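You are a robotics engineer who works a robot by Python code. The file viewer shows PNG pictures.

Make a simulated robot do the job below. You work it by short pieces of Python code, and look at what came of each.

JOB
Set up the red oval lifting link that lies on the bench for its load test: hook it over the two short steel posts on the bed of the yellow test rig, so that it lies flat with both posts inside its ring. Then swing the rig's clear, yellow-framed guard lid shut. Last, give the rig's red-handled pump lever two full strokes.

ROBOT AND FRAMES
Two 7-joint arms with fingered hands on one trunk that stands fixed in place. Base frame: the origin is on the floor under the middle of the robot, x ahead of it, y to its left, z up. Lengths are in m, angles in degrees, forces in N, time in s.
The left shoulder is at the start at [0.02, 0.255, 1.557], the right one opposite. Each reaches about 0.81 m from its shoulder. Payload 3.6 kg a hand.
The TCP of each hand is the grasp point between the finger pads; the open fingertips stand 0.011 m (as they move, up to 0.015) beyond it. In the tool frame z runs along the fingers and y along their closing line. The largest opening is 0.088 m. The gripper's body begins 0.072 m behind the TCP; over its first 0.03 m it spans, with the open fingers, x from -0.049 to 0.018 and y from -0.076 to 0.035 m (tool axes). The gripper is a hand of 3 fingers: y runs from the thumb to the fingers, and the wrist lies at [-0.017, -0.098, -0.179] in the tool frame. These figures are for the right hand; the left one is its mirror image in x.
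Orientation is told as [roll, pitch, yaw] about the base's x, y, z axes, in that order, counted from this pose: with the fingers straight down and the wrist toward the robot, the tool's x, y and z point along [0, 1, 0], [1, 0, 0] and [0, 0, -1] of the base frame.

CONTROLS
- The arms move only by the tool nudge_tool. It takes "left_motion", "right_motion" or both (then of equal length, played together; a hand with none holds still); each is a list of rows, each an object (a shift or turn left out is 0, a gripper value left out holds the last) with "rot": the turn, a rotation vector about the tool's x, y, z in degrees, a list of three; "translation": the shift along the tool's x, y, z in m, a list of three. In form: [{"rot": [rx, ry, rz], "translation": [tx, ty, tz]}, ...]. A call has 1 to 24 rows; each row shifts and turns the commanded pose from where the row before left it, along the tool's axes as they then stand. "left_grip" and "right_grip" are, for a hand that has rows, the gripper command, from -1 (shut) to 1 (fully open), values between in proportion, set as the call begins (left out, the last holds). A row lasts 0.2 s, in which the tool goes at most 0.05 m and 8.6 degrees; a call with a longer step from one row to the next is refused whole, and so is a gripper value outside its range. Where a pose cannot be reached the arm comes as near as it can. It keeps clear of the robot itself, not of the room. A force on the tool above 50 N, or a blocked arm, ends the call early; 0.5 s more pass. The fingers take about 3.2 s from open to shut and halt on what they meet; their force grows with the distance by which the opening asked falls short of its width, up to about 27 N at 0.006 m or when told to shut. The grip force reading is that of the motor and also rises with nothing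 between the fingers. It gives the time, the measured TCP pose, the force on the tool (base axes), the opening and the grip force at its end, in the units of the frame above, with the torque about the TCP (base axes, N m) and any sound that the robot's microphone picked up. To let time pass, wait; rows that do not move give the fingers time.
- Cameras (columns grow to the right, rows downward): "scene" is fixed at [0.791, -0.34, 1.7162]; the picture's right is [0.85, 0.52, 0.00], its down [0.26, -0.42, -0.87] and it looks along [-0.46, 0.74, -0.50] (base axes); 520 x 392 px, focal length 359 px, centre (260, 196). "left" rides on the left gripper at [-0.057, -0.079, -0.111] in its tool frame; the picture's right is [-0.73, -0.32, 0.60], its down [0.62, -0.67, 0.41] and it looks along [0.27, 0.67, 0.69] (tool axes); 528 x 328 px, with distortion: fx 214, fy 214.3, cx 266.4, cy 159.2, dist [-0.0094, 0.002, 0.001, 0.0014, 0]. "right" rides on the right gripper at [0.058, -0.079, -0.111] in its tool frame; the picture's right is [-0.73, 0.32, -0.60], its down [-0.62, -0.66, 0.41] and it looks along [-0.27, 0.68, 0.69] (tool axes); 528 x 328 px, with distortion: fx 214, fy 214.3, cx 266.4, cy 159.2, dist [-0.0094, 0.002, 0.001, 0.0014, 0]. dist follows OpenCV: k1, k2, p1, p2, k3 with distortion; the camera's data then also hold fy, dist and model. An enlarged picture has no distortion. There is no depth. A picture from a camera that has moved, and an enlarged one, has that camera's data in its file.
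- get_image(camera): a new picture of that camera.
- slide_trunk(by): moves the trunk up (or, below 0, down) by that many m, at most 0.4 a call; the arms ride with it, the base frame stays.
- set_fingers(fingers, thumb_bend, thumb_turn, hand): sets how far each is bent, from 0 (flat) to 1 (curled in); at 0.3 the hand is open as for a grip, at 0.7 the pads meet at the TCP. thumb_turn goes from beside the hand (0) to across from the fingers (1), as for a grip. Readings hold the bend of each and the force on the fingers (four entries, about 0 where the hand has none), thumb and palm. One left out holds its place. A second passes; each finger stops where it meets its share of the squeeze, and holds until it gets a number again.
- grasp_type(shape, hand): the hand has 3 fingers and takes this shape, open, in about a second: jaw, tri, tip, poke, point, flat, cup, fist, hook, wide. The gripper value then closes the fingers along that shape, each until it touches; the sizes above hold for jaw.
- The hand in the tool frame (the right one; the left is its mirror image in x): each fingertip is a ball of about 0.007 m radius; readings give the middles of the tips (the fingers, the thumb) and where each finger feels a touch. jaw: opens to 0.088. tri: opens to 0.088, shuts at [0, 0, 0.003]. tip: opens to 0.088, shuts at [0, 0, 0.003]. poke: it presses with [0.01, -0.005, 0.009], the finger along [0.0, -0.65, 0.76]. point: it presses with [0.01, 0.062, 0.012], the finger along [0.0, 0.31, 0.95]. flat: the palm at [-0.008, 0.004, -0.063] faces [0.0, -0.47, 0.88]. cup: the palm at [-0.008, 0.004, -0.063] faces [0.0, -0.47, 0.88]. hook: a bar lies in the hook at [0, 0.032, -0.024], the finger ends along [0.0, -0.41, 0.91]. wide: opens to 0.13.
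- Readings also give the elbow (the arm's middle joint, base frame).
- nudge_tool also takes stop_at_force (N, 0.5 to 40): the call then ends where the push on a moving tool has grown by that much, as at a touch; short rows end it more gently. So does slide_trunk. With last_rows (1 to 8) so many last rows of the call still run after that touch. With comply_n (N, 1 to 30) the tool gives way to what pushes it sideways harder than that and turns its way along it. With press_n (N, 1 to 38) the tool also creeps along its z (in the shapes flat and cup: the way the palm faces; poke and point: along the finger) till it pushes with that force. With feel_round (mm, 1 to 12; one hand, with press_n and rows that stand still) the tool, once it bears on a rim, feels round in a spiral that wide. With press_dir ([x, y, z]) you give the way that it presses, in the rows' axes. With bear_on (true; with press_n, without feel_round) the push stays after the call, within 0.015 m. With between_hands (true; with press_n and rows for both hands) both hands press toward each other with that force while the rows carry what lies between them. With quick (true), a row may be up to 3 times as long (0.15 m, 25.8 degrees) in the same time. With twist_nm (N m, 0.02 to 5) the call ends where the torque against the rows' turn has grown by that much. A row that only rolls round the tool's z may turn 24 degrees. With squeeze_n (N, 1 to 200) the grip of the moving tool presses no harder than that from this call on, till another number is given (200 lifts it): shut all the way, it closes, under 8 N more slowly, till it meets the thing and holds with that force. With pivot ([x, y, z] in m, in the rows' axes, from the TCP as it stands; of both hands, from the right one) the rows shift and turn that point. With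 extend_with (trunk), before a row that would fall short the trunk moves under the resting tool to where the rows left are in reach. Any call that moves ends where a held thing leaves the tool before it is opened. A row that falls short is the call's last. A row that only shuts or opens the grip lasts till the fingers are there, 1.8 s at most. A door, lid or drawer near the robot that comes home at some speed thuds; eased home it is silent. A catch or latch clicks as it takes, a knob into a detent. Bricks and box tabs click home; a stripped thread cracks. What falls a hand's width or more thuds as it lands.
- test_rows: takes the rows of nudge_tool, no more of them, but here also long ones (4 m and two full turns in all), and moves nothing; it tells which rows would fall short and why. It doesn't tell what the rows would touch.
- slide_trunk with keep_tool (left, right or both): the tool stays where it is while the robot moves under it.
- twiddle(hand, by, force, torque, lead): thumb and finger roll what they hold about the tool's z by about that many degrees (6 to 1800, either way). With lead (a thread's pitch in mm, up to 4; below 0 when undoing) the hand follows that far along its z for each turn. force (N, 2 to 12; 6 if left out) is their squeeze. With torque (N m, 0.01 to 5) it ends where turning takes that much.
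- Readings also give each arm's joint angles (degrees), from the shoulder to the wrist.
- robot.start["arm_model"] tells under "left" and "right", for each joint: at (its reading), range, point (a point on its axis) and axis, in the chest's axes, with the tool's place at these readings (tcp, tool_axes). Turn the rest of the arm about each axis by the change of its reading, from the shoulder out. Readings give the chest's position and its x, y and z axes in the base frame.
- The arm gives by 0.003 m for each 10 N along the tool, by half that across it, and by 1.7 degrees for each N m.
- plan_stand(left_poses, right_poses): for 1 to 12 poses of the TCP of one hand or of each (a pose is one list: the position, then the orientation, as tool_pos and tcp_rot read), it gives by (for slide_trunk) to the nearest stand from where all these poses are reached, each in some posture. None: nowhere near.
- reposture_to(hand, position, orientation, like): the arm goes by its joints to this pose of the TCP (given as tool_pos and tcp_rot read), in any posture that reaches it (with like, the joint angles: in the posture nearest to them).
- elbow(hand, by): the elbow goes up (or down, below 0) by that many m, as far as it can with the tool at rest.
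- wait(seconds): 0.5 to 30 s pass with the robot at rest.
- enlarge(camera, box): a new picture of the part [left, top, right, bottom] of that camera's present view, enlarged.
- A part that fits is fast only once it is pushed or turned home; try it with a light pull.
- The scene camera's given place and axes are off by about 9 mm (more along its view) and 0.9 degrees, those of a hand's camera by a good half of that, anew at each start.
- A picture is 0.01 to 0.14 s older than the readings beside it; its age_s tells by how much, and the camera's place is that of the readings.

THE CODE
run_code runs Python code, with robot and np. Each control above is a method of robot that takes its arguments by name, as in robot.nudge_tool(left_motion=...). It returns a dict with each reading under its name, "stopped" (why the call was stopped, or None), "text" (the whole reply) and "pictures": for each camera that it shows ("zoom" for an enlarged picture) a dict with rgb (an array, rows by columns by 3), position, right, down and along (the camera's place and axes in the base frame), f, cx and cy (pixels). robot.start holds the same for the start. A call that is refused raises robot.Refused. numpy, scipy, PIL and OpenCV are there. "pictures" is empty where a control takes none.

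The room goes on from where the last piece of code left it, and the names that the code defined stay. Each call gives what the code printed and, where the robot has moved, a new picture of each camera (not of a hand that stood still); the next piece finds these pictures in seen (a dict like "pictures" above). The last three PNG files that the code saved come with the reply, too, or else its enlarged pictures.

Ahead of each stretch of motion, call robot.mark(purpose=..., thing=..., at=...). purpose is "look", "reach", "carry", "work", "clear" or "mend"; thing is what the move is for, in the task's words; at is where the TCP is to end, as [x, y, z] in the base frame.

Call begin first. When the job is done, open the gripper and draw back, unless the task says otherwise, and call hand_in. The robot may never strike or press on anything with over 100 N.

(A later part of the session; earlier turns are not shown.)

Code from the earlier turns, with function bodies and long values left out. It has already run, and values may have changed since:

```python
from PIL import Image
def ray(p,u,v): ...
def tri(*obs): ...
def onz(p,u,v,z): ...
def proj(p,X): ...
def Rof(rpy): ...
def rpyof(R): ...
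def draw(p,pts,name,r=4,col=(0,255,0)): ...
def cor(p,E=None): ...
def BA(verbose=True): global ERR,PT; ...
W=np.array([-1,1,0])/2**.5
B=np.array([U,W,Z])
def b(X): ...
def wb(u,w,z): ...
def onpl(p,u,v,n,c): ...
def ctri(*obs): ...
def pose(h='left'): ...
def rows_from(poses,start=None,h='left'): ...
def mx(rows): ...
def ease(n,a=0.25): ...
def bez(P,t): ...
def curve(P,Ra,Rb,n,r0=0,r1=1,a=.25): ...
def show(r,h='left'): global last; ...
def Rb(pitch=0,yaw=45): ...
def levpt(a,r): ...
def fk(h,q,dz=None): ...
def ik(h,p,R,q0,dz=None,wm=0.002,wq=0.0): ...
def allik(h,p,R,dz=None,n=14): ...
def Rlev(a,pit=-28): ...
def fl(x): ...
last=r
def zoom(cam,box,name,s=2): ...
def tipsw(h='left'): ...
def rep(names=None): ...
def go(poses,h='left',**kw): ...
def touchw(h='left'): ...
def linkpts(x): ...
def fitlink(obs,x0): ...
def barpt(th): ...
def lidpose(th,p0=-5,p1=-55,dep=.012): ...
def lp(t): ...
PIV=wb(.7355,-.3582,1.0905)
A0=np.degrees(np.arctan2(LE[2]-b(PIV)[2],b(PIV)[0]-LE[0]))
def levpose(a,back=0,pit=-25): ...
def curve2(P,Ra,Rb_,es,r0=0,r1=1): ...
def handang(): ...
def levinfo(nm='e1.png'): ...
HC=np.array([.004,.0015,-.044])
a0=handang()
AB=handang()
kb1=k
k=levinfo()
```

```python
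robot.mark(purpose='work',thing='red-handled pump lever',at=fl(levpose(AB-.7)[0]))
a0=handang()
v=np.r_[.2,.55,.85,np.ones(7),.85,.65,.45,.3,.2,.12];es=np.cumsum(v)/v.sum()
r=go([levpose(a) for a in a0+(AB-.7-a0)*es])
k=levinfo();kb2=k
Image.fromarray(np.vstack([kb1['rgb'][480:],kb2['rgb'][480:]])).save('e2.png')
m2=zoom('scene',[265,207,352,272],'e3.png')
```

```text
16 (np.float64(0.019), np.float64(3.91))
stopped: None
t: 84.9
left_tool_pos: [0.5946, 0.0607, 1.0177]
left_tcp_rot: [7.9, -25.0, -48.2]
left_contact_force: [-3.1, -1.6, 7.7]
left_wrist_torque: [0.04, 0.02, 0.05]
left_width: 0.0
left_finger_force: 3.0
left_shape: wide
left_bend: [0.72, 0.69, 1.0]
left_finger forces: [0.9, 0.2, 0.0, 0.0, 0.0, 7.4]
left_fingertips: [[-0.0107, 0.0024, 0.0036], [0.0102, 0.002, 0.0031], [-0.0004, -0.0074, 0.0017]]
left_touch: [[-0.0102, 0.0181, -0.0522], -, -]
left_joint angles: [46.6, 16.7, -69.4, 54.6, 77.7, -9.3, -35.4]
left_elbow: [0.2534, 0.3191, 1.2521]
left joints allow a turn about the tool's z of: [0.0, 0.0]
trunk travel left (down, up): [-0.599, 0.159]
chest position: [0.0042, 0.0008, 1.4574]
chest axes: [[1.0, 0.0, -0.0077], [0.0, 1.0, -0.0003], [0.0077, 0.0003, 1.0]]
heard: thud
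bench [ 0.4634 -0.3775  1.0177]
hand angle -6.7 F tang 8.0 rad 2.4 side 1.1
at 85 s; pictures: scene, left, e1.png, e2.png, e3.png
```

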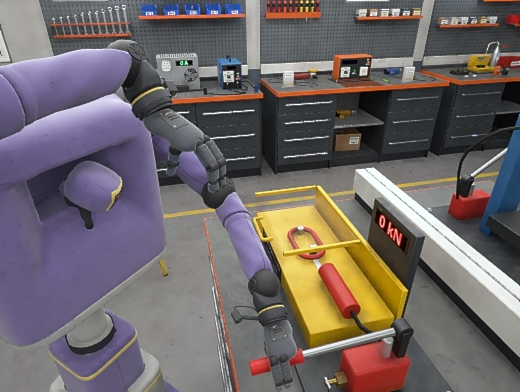

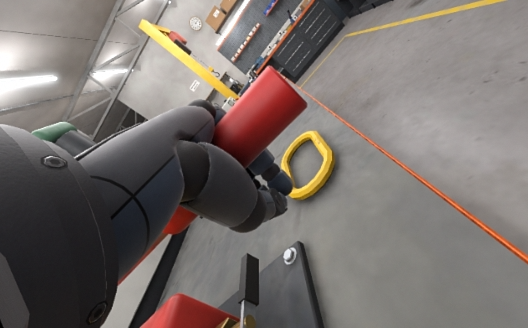

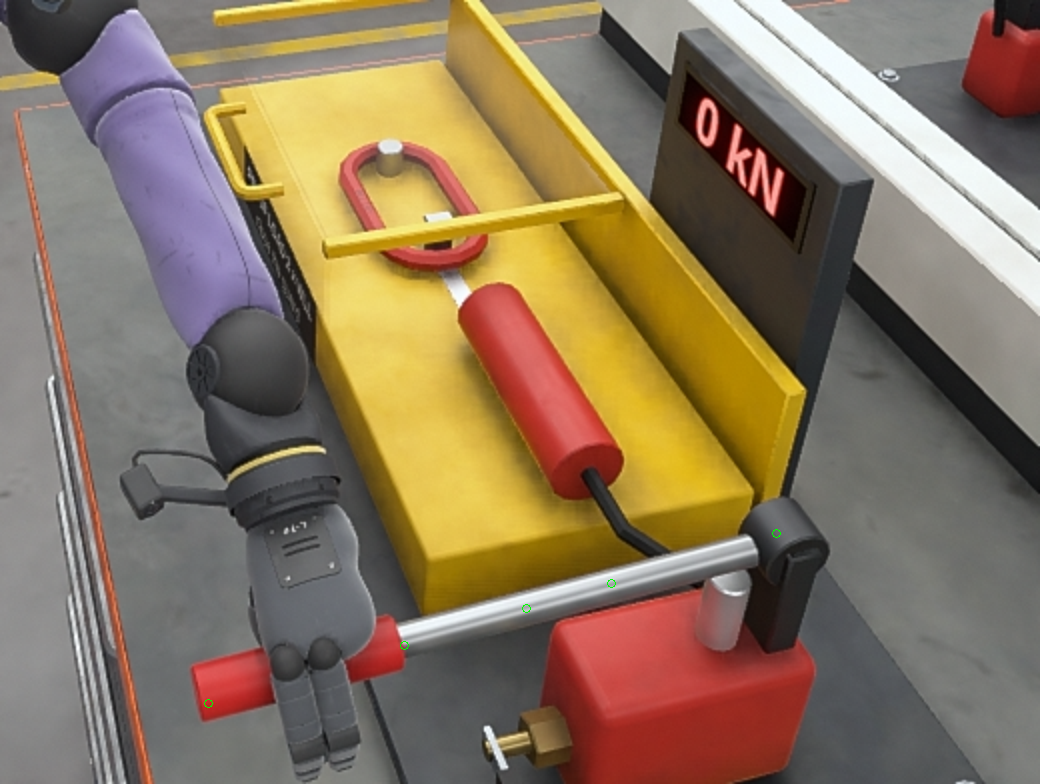

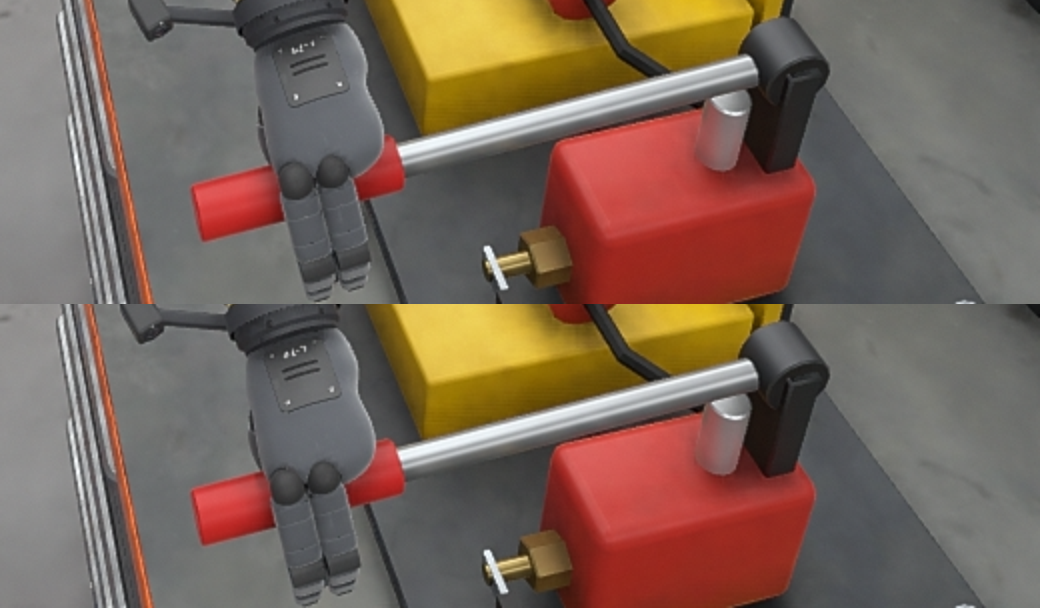

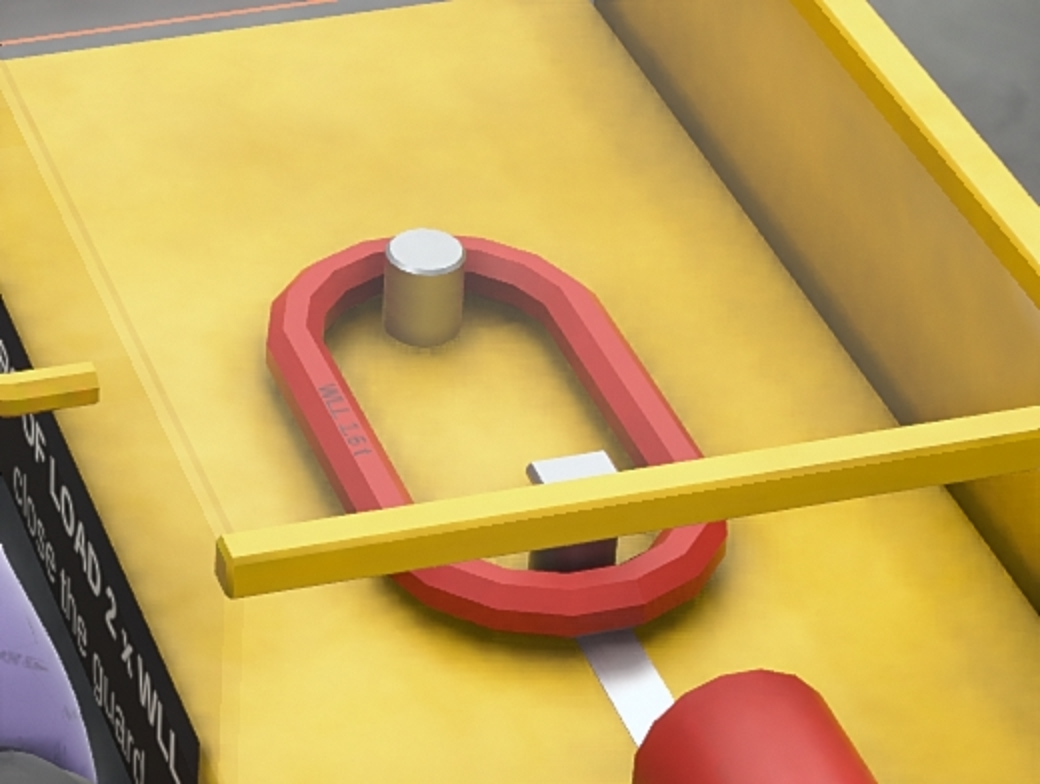

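```python
robot.mark(purpose='work',thing='red-handled pump lever',at=fl(levpose(A0+.5)[0]))
a0=handang()
r=go([levpose(a) for a in a0+(A0+.5-a0)*ease(13,.4)],left_grip=0.1)
p,R=pose();q=p-R[:,2]*.13+W*.03
robot.mark(purpose='clear',thing='red-handled pump lever',at=fl(q))
if r['stopped'] is None and r['left_width']>.05:
    r=go(curve([p,p-R[:,2]*.07,p-R[:,2]*.11,q],R,R,8,a=.4),left_grip=0.4)
k=zoom('scene',[200,170,468,392],'e1.png');draw(cor(k),[levpt(A0,x) for x in (0,.1,.15,.22,.329)],'e1.png')
m3=zoom('scene',[245,180,375,275],'e3.png')
r=robot.get_image(camera='right');Image.fromarray(r['pictures']['right']['rgb']).save('e2.png')
```

```text
13 (np.float64(0.0229), np.float64(4.71))
stopped: None
t: 87.7
left_tool_pos: [0.6136, 0.0844, 1.2211]
left_tcp_rot: [-39.9, -19.6, -29.5]
left_contact_force: [-0.5, 0.4, 0.1]
left_wrist_torque: [0.0, 0.02, 0.0]
left_width: 0.0737
left_finger_force: 0.1
left_shape: wide
left_bend: [0.37, 0.36, 0.98]
left_finger forces: [0.0, 0.0, 0.0, 0.0, 0.1, 0.1]
left_fingertips: [[-0.0099, 0.0423, 0.0042], [0.01, 0.0433, 0.0036], [-0.0003, -0.0439, 0.003]]
left_joint angles: [59.1, 24.0, -54.7, 58.1, 110.9, -44.1, -22.5]
left_elbow: [0.2843, 0.3609, 1.3198]
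left joints allow a turn about the tool's z of: [20.0, -120.0]
trunk travel left (down, up): [-0.599, 0.159]
chest position: [0.0058, 0.0012, 1.4581]
chest axes: [[1.0, 0.0, -0.0088], [0.0, 1.0, -0.0007], [0.0088, 0.0007, 1.0]]
bench [ 0.4936 -0.3742  1.2211]
8 (np.float64(0.026), np.float64(0.0))
stopped: None
t: 89.8
left_tool_pos: [0.603, 0.1932, 1.3155]
left_tcp_rot: [-39.8, -19.7, -29.6]
left_contact_force: [0.7, 0.3, -0.3]
left_wrist_torque: [0.02, 0.01, -0.03]
left_width: 0.0903
left_finger_force: 0.1
left_shape: wide
left_bend: [0.29, 0.34, 0.98]
left_finger forces: [0.0, 0.1, 0.0, 0.0, 0.1, 0.0]
left_fingertips: [[-0.0096, 0.0532, 0.0036], [0.0091, 0.0532, 0.0024], [0.0002, -0.053, 0.0001]]
left_joint angles: [65.2, 38.0, -50.9, 64.8, 115.7, -55.7, -18.0]
left_elbow: [0.2643, 0.4306, 1.3606]
left joints allow a turn about the tool's z of: [30.0, -130.0]
trunk travel left (down, up): [-0.599, 0.159]
chest position: [0.0063, 0.002, 1.4565]
chest axes: [[1.0, 0.0, -0.0089], [0.0, 1.0, -0.001], [0.0089, 0.001, 1.0]]
bench [ 0.563  -0.2898  1.3155]
at 90 s; pictures: scene, left, e1.png, e3.png, e2.png
```

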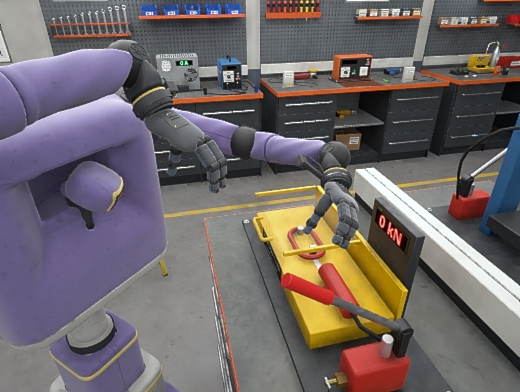

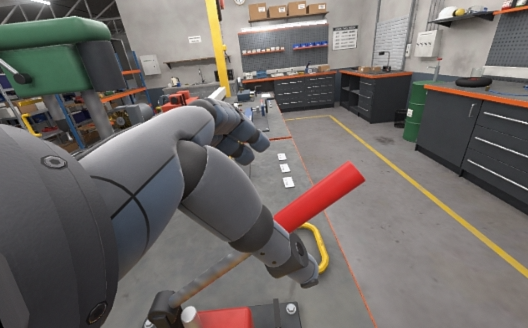

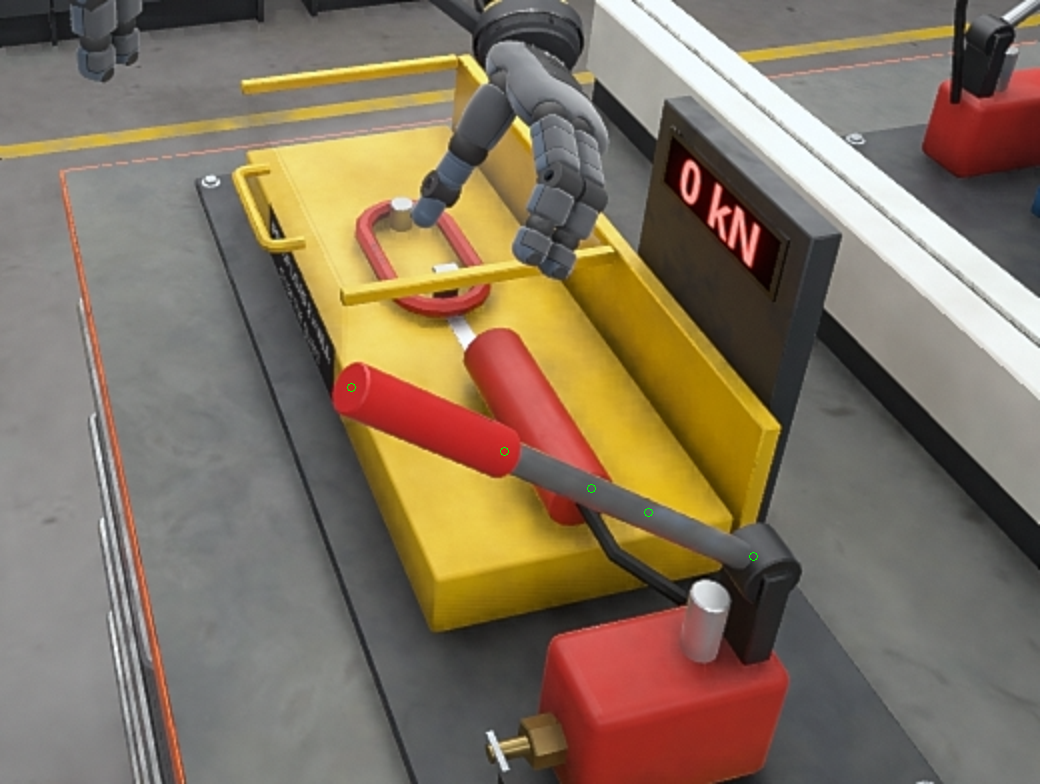

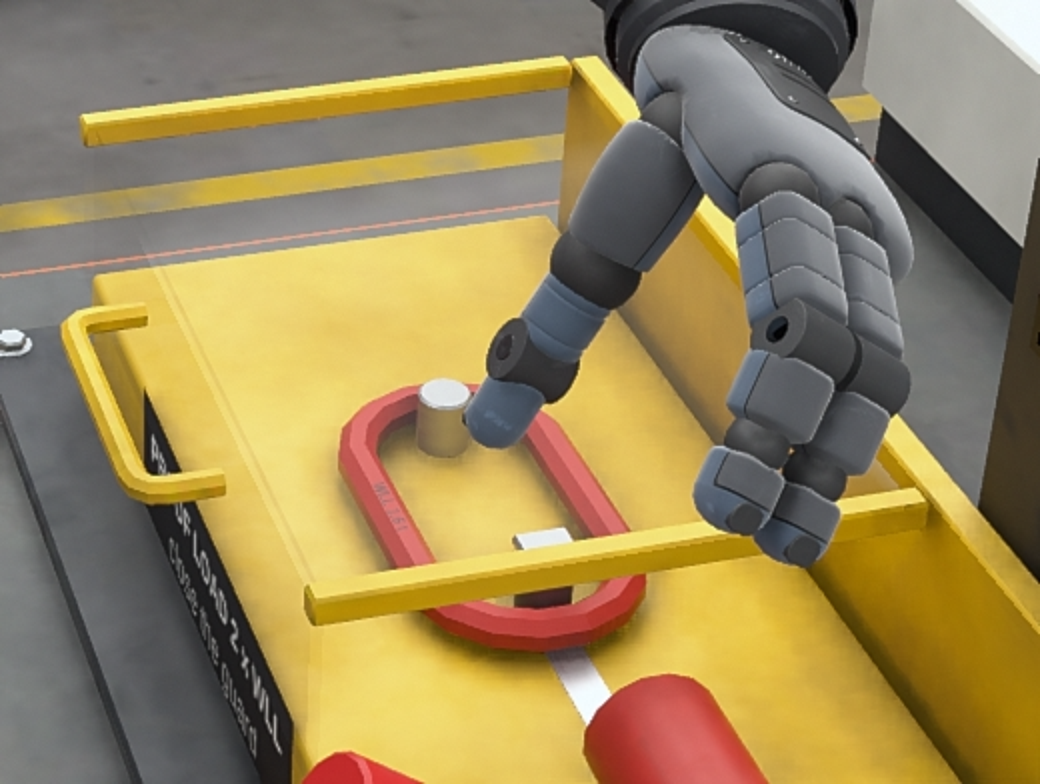

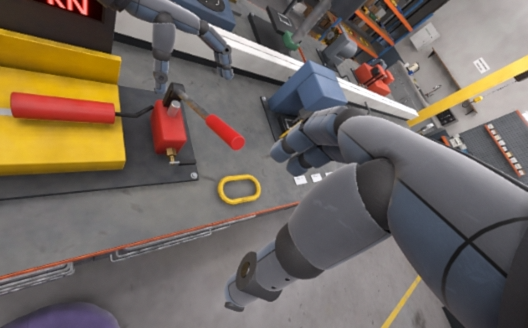

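Request:
hand_in()

```text
Handed in.
```

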